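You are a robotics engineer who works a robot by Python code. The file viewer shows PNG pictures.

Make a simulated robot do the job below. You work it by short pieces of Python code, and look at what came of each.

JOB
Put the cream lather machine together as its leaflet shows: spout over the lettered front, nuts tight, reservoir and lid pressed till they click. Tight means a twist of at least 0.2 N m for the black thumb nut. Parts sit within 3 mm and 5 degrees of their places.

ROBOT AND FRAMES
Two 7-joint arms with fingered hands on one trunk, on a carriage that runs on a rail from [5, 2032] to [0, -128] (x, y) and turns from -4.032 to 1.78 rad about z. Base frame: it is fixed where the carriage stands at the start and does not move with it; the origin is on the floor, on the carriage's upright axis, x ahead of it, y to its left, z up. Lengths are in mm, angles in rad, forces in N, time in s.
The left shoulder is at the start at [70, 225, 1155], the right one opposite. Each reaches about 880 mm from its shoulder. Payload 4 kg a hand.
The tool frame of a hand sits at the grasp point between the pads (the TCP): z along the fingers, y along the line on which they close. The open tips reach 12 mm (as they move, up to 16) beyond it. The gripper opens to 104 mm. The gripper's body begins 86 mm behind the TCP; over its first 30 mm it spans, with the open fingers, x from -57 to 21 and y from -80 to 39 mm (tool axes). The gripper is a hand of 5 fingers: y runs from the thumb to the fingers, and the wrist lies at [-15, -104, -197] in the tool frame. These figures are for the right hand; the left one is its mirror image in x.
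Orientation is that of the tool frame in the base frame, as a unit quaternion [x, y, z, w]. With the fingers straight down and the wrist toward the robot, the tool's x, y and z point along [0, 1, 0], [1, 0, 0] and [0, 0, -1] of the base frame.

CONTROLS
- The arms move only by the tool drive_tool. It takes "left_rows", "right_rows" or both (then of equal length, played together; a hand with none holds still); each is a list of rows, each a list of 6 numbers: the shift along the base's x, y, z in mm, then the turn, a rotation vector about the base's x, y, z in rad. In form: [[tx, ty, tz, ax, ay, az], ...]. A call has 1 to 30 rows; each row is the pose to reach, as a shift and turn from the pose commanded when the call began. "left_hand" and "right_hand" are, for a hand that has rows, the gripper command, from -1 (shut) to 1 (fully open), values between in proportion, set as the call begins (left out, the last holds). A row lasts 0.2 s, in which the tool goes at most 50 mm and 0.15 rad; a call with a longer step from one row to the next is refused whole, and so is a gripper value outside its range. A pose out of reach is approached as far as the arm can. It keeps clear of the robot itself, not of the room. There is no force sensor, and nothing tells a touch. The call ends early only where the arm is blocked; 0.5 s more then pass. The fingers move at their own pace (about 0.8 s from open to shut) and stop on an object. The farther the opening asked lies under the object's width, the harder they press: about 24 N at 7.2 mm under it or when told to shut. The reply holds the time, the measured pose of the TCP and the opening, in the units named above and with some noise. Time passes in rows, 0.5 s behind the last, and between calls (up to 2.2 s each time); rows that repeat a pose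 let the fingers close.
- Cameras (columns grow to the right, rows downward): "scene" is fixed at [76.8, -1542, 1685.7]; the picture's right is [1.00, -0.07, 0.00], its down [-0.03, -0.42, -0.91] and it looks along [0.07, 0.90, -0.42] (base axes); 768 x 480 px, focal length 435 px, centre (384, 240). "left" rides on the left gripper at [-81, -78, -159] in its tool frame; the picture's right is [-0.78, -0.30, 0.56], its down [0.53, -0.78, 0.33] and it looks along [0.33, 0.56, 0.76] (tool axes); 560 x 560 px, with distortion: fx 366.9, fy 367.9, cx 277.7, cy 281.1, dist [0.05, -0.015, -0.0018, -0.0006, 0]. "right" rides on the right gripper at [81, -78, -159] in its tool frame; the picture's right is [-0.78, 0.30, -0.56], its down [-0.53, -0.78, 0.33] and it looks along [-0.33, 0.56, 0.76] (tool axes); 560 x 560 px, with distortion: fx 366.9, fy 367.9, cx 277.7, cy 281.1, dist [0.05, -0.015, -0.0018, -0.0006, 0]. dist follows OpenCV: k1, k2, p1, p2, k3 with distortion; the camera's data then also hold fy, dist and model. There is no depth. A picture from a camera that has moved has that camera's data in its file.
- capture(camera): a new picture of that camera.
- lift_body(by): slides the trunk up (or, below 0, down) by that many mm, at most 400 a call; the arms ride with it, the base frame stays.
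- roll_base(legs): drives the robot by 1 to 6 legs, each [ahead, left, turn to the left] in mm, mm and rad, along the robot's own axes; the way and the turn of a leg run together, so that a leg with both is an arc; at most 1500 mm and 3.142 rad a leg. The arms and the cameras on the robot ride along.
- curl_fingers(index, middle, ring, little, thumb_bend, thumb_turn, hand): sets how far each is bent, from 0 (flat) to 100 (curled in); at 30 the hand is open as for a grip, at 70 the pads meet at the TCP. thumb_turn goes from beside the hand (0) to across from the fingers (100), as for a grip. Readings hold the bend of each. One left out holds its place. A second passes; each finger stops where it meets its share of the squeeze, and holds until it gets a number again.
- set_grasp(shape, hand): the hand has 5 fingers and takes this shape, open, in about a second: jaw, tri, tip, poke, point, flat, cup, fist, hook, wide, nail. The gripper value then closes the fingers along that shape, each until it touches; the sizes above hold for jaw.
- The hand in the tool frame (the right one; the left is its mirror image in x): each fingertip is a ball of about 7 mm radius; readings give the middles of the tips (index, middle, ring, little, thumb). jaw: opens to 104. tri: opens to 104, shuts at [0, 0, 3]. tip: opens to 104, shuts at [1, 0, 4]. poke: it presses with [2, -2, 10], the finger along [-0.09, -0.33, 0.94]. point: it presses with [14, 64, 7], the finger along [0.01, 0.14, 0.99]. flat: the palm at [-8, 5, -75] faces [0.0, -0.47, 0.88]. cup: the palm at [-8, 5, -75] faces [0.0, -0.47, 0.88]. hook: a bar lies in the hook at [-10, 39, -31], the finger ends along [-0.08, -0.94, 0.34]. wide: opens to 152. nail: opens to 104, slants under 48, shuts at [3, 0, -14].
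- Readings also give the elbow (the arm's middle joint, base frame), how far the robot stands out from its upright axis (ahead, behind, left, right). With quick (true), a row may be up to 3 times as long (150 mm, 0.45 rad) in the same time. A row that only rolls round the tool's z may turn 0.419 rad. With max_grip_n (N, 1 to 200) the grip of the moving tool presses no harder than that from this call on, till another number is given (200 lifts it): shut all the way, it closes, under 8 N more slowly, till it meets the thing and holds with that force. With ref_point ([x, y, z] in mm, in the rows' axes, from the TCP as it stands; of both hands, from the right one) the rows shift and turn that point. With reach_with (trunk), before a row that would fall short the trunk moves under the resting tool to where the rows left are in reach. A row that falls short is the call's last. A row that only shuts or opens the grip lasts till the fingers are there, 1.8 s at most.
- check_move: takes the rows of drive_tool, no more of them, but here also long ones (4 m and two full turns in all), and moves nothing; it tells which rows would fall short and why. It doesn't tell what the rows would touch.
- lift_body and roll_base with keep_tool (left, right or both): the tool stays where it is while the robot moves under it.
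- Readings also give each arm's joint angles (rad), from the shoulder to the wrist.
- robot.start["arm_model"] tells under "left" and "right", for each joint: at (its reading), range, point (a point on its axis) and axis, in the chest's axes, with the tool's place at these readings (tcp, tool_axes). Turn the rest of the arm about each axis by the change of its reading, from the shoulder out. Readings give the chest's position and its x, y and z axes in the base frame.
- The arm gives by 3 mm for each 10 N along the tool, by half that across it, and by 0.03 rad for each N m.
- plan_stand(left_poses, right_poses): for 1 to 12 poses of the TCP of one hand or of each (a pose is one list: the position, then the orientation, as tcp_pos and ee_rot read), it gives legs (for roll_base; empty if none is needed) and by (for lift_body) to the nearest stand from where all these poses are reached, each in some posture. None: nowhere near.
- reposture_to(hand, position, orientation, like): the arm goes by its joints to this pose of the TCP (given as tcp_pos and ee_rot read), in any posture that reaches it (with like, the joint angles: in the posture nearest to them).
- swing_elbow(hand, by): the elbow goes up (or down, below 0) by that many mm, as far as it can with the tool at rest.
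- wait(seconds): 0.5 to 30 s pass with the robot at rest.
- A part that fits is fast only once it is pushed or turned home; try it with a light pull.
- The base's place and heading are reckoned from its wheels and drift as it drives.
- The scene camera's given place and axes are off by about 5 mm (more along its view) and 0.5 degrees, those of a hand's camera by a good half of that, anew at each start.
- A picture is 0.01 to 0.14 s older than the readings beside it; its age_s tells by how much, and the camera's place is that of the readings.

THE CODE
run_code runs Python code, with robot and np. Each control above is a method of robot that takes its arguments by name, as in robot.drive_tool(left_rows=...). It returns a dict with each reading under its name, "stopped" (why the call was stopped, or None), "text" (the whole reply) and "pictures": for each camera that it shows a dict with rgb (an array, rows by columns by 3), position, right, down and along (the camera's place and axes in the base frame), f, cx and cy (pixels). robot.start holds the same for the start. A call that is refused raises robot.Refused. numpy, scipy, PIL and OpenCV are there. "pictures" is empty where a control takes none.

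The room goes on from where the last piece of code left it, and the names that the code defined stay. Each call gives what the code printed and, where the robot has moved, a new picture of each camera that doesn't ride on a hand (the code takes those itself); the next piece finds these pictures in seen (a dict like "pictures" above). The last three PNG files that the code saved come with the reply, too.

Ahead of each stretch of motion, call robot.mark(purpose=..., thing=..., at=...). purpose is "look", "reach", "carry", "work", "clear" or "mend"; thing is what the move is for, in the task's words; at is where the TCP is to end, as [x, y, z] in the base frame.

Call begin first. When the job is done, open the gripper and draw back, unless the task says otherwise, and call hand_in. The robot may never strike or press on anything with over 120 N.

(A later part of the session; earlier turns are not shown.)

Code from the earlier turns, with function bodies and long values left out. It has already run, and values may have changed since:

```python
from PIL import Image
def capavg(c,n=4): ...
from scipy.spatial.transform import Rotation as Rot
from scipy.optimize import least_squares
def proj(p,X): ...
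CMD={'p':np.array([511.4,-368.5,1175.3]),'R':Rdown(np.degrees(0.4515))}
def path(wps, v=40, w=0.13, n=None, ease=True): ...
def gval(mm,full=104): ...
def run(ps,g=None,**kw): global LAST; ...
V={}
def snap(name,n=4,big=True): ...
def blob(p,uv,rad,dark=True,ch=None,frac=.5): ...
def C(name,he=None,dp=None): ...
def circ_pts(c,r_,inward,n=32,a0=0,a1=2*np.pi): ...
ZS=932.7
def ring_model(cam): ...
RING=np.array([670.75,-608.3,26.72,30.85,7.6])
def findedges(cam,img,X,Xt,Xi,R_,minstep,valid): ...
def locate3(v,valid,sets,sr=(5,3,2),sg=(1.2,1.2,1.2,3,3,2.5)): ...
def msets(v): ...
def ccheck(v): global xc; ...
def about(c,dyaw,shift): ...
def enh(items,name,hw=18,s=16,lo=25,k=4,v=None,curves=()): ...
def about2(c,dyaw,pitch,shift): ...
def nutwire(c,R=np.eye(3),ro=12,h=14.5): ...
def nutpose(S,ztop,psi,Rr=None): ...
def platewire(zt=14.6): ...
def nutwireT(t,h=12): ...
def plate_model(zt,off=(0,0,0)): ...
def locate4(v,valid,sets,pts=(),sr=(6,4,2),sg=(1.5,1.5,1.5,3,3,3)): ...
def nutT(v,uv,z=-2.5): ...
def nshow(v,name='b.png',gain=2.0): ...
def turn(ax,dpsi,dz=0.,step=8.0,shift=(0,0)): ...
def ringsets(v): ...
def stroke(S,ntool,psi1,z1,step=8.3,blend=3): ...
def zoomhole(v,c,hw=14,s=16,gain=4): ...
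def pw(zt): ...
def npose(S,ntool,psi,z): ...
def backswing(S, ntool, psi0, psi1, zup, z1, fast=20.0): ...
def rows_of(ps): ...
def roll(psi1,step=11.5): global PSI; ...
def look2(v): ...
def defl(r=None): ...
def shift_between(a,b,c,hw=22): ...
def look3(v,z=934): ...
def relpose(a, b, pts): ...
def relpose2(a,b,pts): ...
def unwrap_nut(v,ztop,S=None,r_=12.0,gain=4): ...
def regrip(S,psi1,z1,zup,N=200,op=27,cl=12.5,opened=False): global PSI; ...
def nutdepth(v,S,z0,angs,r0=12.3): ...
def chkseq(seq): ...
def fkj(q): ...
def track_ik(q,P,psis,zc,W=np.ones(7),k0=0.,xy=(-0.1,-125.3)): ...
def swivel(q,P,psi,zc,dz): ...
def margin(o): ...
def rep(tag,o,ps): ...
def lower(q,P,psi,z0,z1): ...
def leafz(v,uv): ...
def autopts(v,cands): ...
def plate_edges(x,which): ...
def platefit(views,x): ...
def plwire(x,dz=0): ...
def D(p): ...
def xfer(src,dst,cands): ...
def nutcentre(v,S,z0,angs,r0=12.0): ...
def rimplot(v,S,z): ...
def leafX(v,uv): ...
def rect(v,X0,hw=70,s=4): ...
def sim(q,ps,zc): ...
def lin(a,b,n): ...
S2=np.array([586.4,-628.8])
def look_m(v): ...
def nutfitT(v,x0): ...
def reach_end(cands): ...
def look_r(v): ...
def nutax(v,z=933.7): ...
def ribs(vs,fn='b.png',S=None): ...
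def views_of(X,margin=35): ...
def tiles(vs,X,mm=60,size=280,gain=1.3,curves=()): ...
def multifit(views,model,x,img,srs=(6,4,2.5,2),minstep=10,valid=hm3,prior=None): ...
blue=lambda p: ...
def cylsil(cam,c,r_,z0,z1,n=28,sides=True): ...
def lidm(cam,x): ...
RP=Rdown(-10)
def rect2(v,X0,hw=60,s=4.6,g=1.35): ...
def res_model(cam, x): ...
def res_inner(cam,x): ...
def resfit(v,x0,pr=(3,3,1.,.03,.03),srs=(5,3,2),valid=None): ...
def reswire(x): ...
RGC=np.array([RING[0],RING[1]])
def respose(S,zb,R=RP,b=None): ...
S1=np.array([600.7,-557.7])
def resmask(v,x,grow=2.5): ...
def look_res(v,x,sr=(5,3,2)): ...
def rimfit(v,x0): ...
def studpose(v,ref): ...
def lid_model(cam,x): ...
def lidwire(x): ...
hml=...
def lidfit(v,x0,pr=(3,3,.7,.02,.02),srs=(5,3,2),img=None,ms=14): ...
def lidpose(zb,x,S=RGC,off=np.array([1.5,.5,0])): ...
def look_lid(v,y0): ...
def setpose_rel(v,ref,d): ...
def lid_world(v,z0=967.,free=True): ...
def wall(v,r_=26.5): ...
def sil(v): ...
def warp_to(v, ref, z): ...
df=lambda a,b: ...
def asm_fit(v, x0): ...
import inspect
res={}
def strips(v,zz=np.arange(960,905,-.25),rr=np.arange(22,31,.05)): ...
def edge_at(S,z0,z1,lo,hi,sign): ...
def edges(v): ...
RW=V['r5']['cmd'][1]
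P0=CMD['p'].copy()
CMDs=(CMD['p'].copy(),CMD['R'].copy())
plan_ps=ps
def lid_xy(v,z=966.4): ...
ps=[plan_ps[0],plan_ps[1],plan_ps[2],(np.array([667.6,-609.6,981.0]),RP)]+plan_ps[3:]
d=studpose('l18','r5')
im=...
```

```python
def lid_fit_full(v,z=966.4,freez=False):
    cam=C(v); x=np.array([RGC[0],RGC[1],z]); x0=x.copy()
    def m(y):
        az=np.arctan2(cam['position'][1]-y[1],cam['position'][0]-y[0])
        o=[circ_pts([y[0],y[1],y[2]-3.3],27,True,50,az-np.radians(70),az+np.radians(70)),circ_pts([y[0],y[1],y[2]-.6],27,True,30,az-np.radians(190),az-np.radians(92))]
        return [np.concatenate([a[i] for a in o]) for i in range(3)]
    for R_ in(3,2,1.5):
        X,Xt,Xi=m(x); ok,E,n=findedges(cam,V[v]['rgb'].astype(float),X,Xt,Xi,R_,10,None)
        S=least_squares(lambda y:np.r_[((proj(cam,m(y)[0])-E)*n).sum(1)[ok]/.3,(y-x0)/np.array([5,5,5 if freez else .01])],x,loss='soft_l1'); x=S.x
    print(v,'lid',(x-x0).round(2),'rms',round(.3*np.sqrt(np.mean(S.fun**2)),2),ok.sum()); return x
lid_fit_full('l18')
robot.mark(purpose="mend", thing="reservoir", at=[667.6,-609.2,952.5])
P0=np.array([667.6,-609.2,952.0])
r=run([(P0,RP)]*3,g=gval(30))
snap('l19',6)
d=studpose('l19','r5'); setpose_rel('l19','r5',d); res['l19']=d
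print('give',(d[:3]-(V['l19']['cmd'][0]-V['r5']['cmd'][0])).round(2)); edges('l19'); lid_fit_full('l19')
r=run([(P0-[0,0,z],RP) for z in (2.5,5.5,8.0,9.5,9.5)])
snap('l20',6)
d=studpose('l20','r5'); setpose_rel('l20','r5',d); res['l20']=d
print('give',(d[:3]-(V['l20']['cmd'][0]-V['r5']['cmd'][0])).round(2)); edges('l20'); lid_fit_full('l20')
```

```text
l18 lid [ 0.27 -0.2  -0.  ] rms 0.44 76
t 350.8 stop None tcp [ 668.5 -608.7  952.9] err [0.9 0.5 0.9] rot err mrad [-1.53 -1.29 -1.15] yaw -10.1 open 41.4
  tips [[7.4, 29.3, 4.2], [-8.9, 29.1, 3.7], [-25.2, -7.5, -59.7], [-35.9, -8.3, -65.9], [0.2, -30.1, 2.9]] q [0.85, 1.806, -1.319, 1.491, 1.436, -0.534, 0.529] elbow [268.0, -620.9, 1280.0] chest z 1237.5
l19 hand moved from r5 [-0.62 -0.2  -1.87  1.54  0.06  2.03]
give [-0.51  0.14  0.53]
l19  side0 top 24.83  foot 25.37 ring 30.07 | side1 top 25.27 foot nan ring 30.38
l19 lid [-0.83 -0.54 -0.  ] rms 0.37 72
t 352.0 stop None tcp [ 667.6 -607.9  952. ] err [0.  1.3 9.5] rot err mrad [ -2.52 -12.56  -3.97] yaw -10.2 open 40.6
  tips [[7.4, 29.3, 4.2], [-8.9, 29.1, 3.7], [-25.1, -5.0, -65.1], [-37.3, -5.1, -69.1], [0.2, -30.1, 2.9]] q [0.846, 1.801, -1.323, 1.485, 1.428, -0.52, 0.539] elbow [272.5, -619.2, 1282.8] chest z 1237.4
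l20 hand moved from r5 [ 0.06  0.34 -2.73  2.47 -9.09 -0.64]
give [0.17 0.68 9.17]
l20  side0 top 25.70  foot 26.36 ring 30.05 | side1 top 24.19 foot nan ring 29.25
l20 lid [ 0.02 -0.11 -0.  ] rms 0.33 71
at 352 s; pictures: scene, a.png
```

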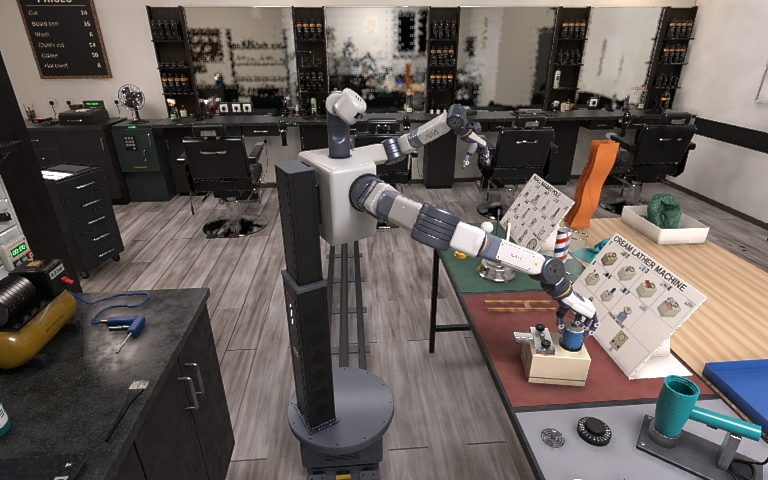

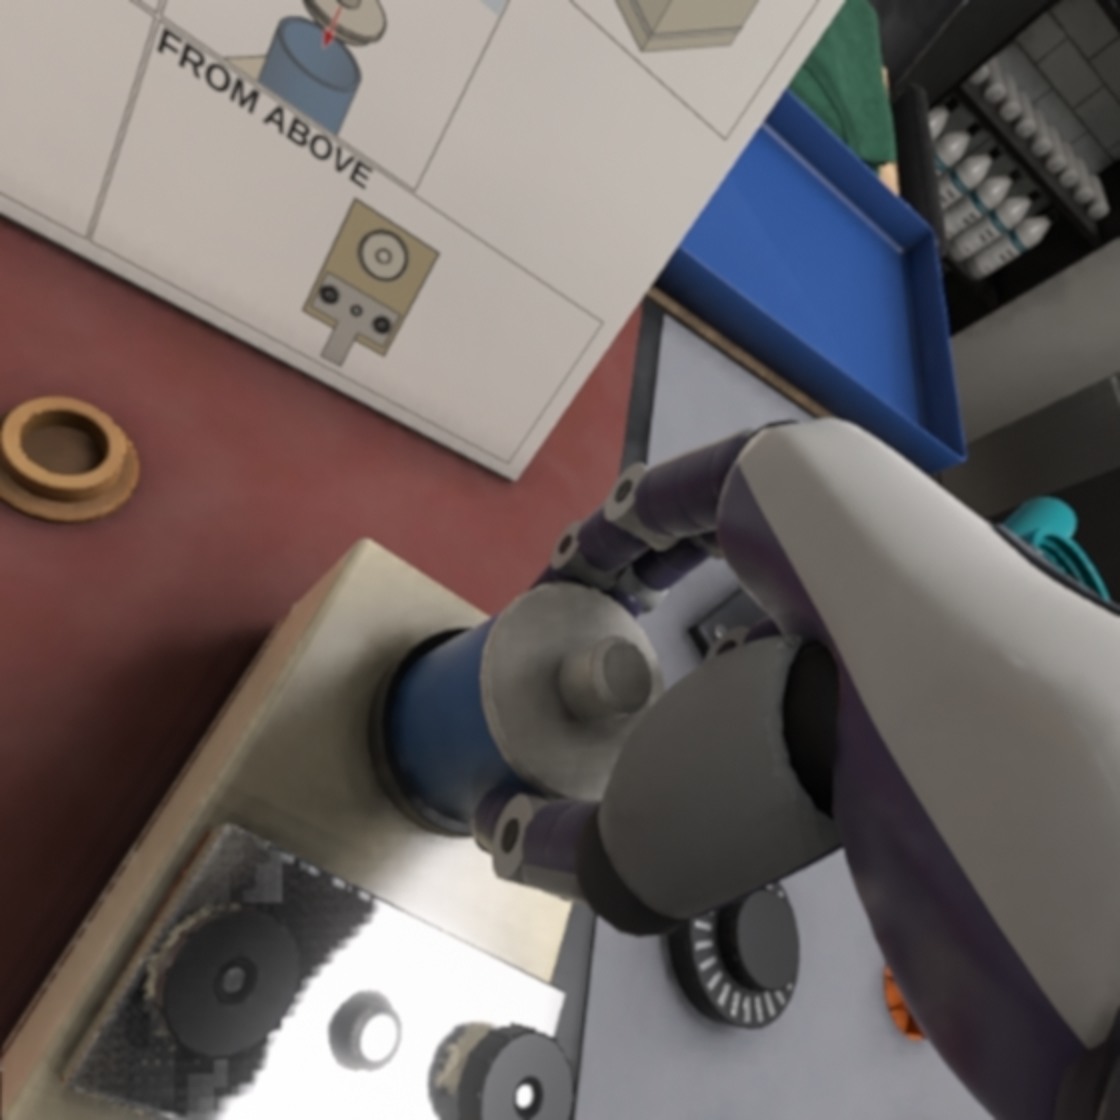

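```python
robot.mark(purpose="work", thing="reservoir", at=[668.4,-608.8,953.3])
ps=[(np.array(p),RP) for p in ([667.9,-609.05,945.5],[668.2,-608.9,948.3],[668.4,-608.8,950.4],[668.4,-608.8,951.8],[668.4,-608.8,952.7],[668.4,-608.8,953.3])]
r=run(ps)
snap('l21',8)
d=studpose('l21','r5'); setpose_rel('l21','r5',d); res['l21']=d
print('give',(d[:3]-(V['l21']['cmd'][0]-V['r5']['cmd'][0])).round(2))
for v in ('r9','l19','l20','l21'): edges(v)
for v in ('l18','l19','l20','l21'): lid_fit_full(v); lid_fit_full(v,freez=True)
```

```text
t 353.4 stop None tcp [ 668.8 -608.6  953.7] err [0.4 0.2 0.4] rot err mrad [-1.53 -1.29 -2.43] yaw -10.1 open 39.7
  tips [[7.4, 29.3, 4.2], [-8.9, 29.1, 3.7], [-25.1, -5.0, -65.1], [-37.3, -5.1, -69.1], [0.2, -30.1, 2.9]] q [0.848, 1.805, -1.314, 1.489, 1.435, -0.538, 0.529] elbow [271.1, -616.8, 1282.9] chest z 1237.6
l21 hand moved from r5 [ 0.18  0.28 -1.6   1.95  1.41  1.15]
give [-0.5   0.22 -0.5 ]
r9   side0 top 25.84  foot 26.46 ring 30.12 | side1 top 24.08 foot nan ring 30.49
l19  side0 top 24.83  foot 25.37 ring 30.07 | side1 top 25.27 foot nan ring 30.38
l20  side0 top 25.70  foot 26.36 ring 30.05 | side1 top 24.19 foot nan ring 29.25
l21  side0 top 25.83  foot 26.43 ring 30.10 | side1 top 24.12 foot nan ring 30.37
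l18 lid [ 0.27 -0.2  -0.  ] rms 0.44 76
l18 lid [ 0.66 -0.57 -0.85] rms 0.39 77
l19 lid [-0.83 -0.54 -0.  ] rms 0.37 72
l19 lid [-0.53 -0.8  -0.61] rms 0.35 72
l20 lid [ 0.02 -0.11 -0.  ] rms 0.33 71
l20 lid [ 0.45 -0.46 -0.8 ] rms 0.34 74
l21 lid [ 0.1  -0.05 -0.  ] rms 0.31 72
l21 lid [ 0.24 -0.16 -0.26] rms 0.34 73
at 353 s; pictures: scene, a.png
```

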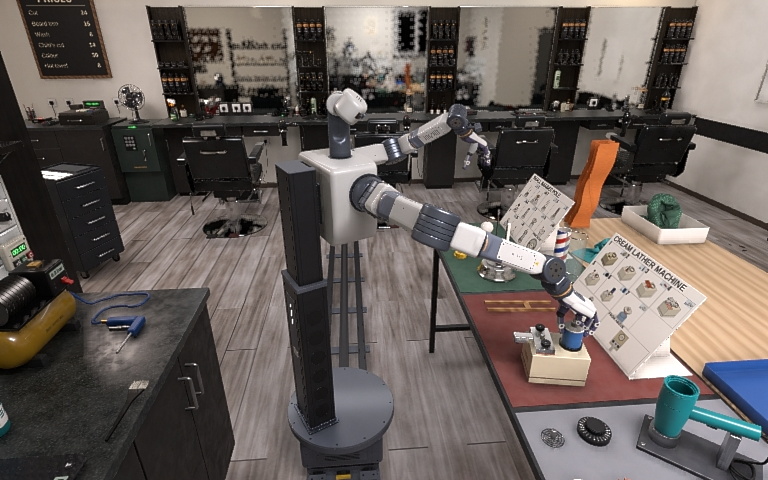

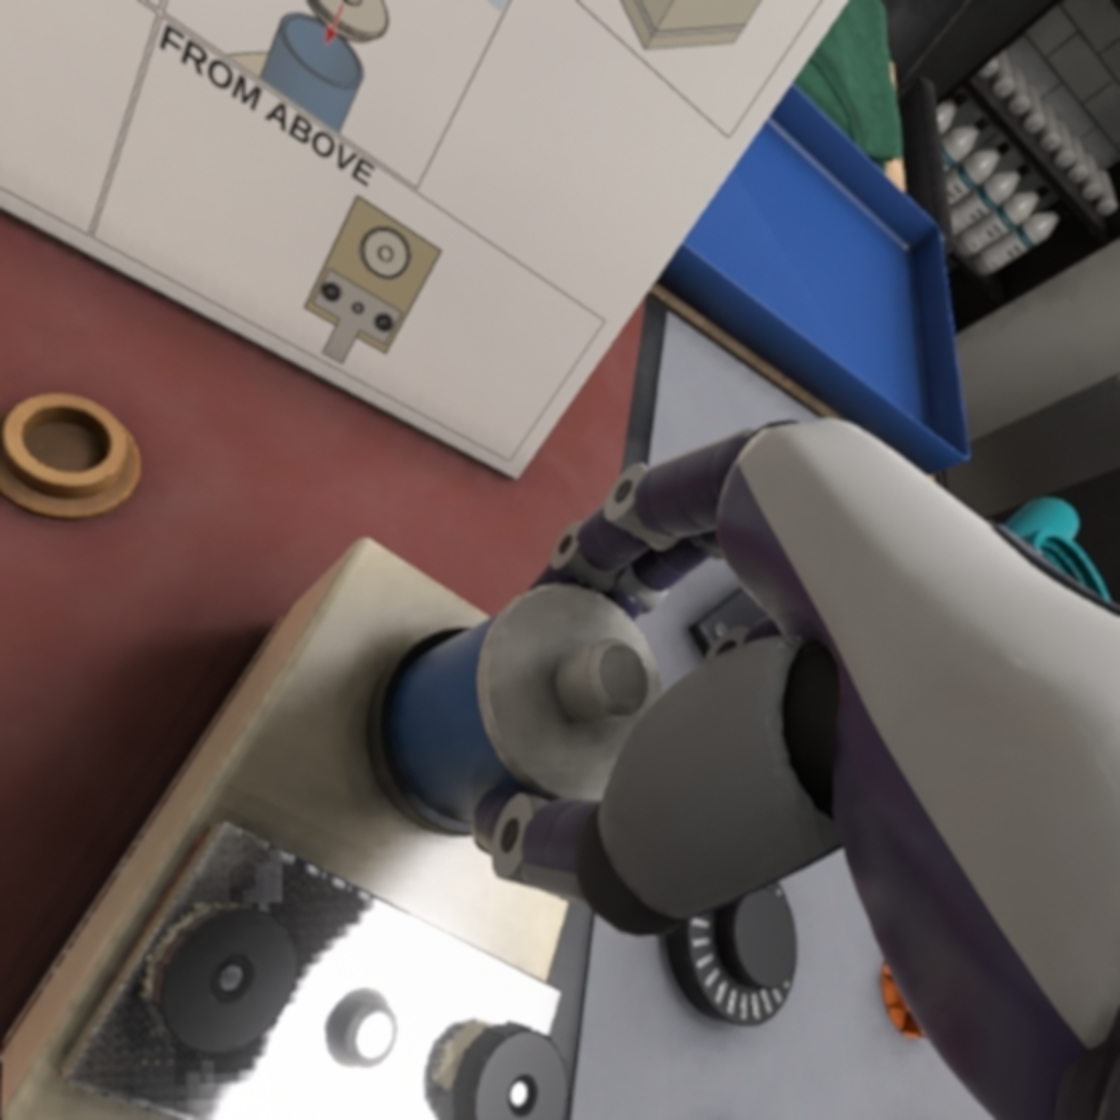

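```python
robot.mark(purpose="clear", thing="reservoir", at=[640,-600,1080])
P0=CMD['p'].copy()
ps=[(P0-[0,0,0.5],RP),(P0-[0,0,0.5],RP),(P0+[0,0,5],RP),(P0+[0,0,20],RP),(P0+[0,0,42],RP),(P0+[-2,0.5,68],RP),(P0+[-9,2.5,94],RP),(P0+[-19,6,114],RP),(np.array([640,-600,1080.]),RP)]
r=run(ps,g=gval(76))
p=snap('z0',8)
```

```text
t 356.6 stop None tcp [ 639.4 -598.2 1081.2] err [-0.6  1.8  1.2] rot err mrad [-3.06 -2.57 -2.43] yaw -10.1 open 76.4
  tips [[9.2, 44.7, 4.5], [-9.3, 44.6, 3.7], [-24.9, -6.2, -56.1], [-37.0, -7.8, -61.2], [-0.4, -46.3, 2.8]] q [1.0, 1.974, -1.138, 1.646, 1.508, -0.853, 0.449] elbow [215.5, -625.7, 1310.2] chest z 1240.2
at 357 s; pictures: scene, a.png
```

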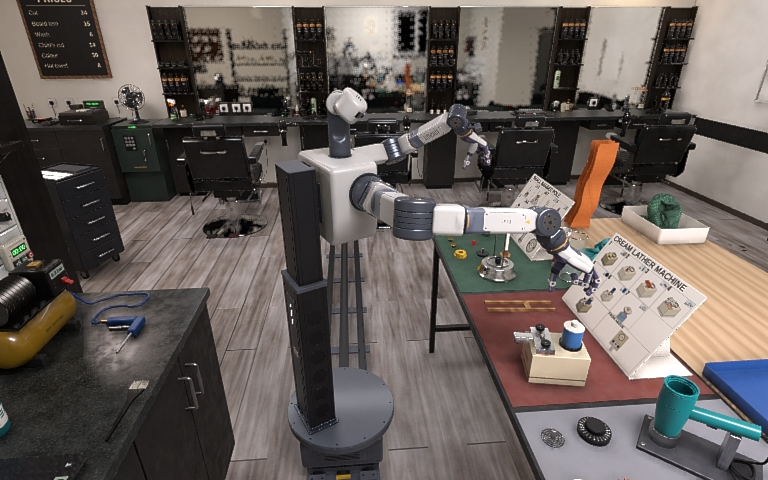

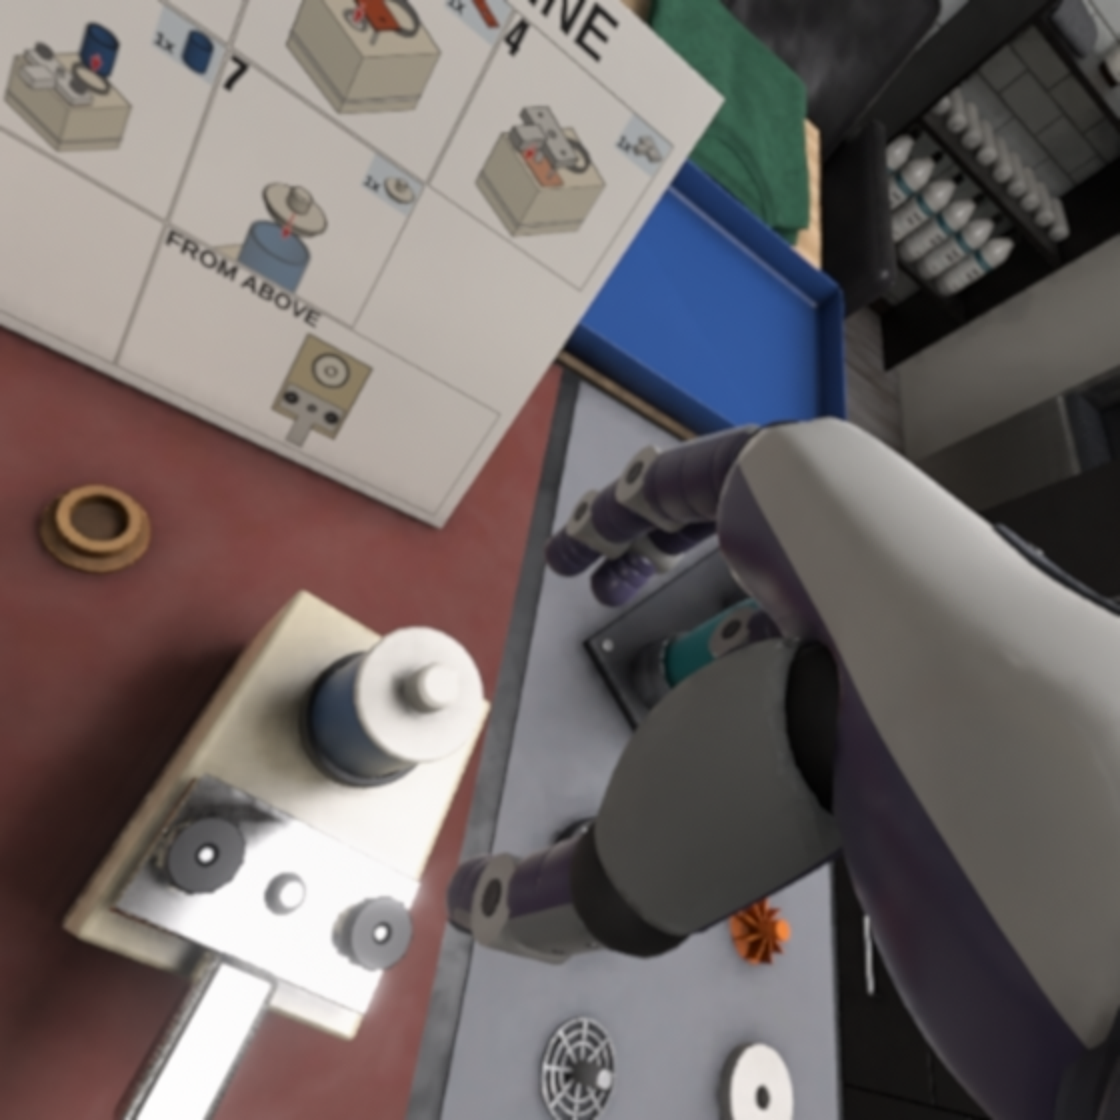

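```python
robot.mark(purpose="clear", thing="cream lather machine", at=[570,-580,1130])
ps=path([(np.array([570,-580,1130.]),RP)],v=35)
r=run(ps,g=1.0)
s=capavg('scene',6)
s0=robot.start['pictures']['scene']['rgb']
box=(420,200,768,480)
a=Image.fromarray(s0).crop(box).resize((348*3,280*3),Image.BICUBIC); b=Image.fromarray(s['rgb']).crop(box).resize((348*3,280*3),Image.BICUBIC)
Image.fromarray(np.hstack([np.array(a),np.array(b)])).save('a.png')
Image.fromarray(s['rgb']).crop((500,305,610,395)).resize((1100,900),Image.BICUBIC).save('b.png')
Image.fromarray(np.clip(V['z0']['rgb'][280:560,10:290].astype(float)*1.1,0,255).astype(np.uint8)).resize((1120,1120),Image.BICUBIC).save('c.png')
```

```text
t 357.9 stop None tcp [ 570.1 -579.3 1130. ] err [0.1 0.7 0. ] rot err mrad [-4.6  -3.86 -1.15] yaw -10.1 open 104.3
  tips [[9.2, 58.9, 2.5], [-7.9, 59.7, 3.8], [-24.9, -6.2, -56.1], [-37.0, -7.8, -61.2], [-0.7, -59.1, 2.1]] q [1.047, 2.194, -1.098, 1.89, 1.569, -0.92, 0.494] elbow [146.2, -623.6, 1341.3] chest z 1240.2
at 358 s; pictures: scene, b.png, c.png
```

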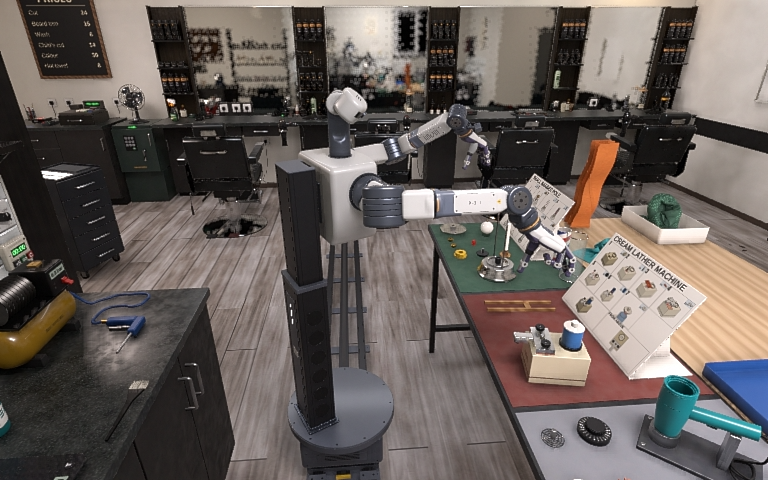

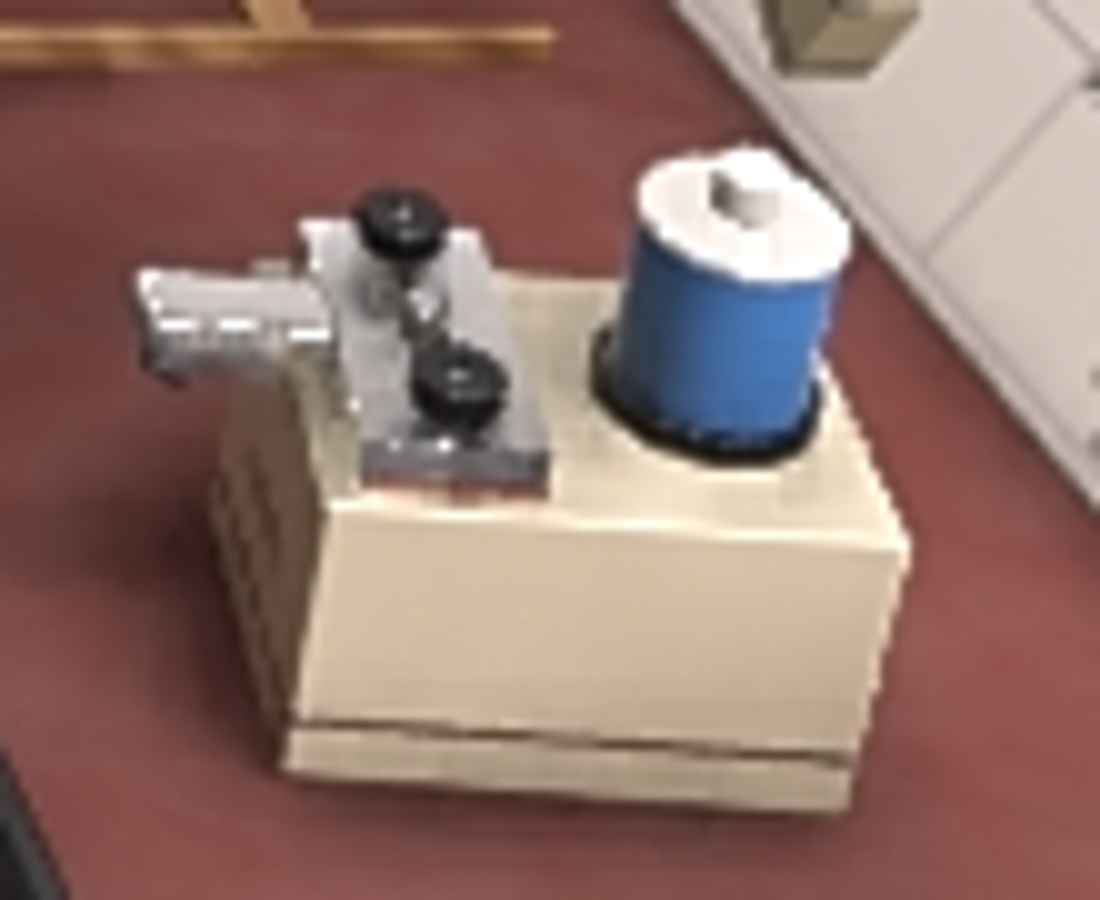

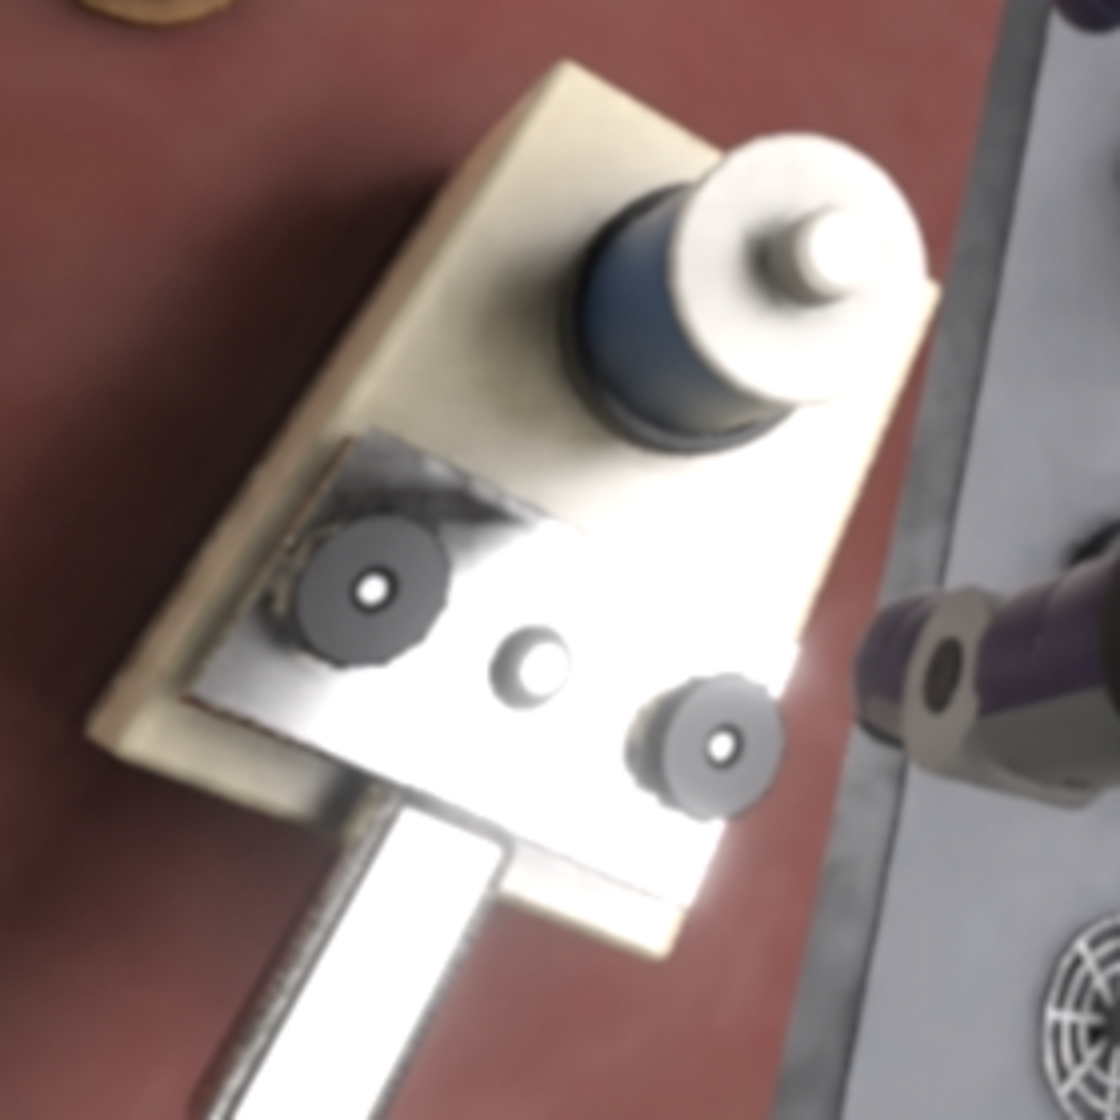

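```python
Image.fromarray(np.hstack([np.array(a),np.array(b)])).save('cmp.png')
# final place of reservoir and lid, from the last close picture
d=np.zeros(6)
try:
    x=lid_fit_full('z0')
except Exception as e: print(e)
```

```text
z0 lid [-1.24 -0.88 -0.  ] rms 0.62 80
at 358 s; pictures: none, as the robot has not moved
```

```python
Image.fromarray(np.hstack([np.array(a),np.array(b)])).save('a.png')
pts=[]
for S_ in (S1,S2):
    u0=proj(C('z0'),np.r_[S_,ZS][None])[0]; u=blob(V['z0'],u0,6,dark=False); print(u0.round(1),np.round(u,1))
    pts.append((np.r_[S_,ZS][None],u,.35))
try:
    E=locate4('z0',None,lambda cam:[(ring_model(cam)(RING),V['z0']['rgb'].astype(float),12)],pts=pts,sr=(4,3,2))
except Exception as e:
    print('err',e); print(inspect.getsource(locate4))
lid_fit_full('z0')
```

```text
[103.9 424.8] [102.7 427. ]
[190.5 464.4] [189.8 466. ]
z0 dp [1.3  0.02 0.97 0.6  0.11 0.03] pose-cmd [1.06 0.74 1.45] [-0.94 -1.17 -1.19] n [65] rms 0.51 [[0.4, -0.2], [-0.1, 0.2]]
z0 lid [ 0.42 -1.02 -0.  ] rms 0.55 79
at 358 s; pictures: none, as the robot has not moved
```

View /tmp/a.png

```text
The path /tmp/a.png does not exist. Please provide a valid path.
```

```python
import os
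im=Image.fromarray(np.vstack([np.array(a),np.array(b)])).resize((870,1400),Image.LANCZOS); im.save('b.png'); print(os.getcwd())
```

```text
/workdir/runs/start0
at 358 s; pictures: b.png
```

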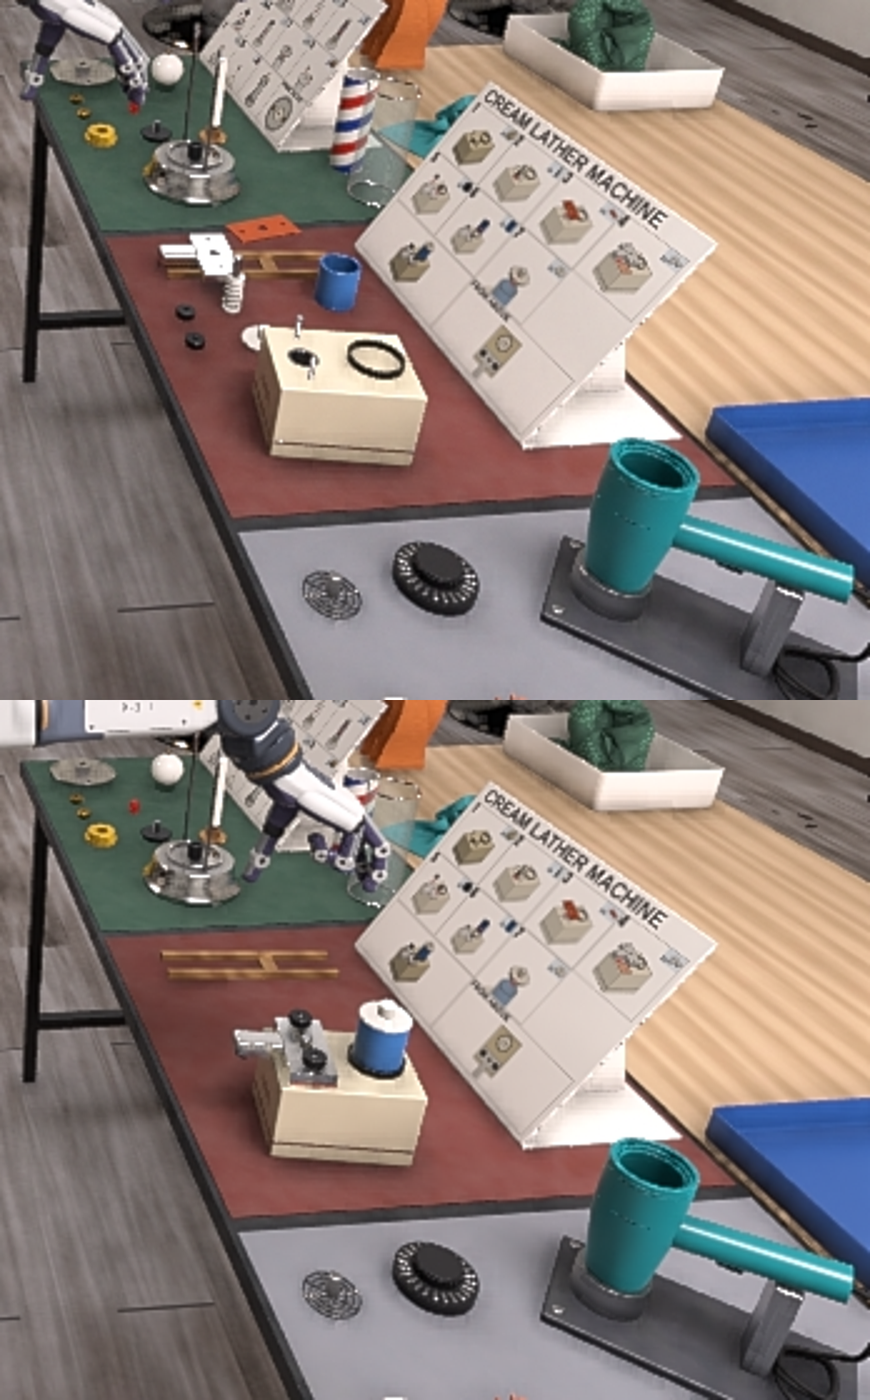

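Request:
hand_in()

```text
Handed in.
```

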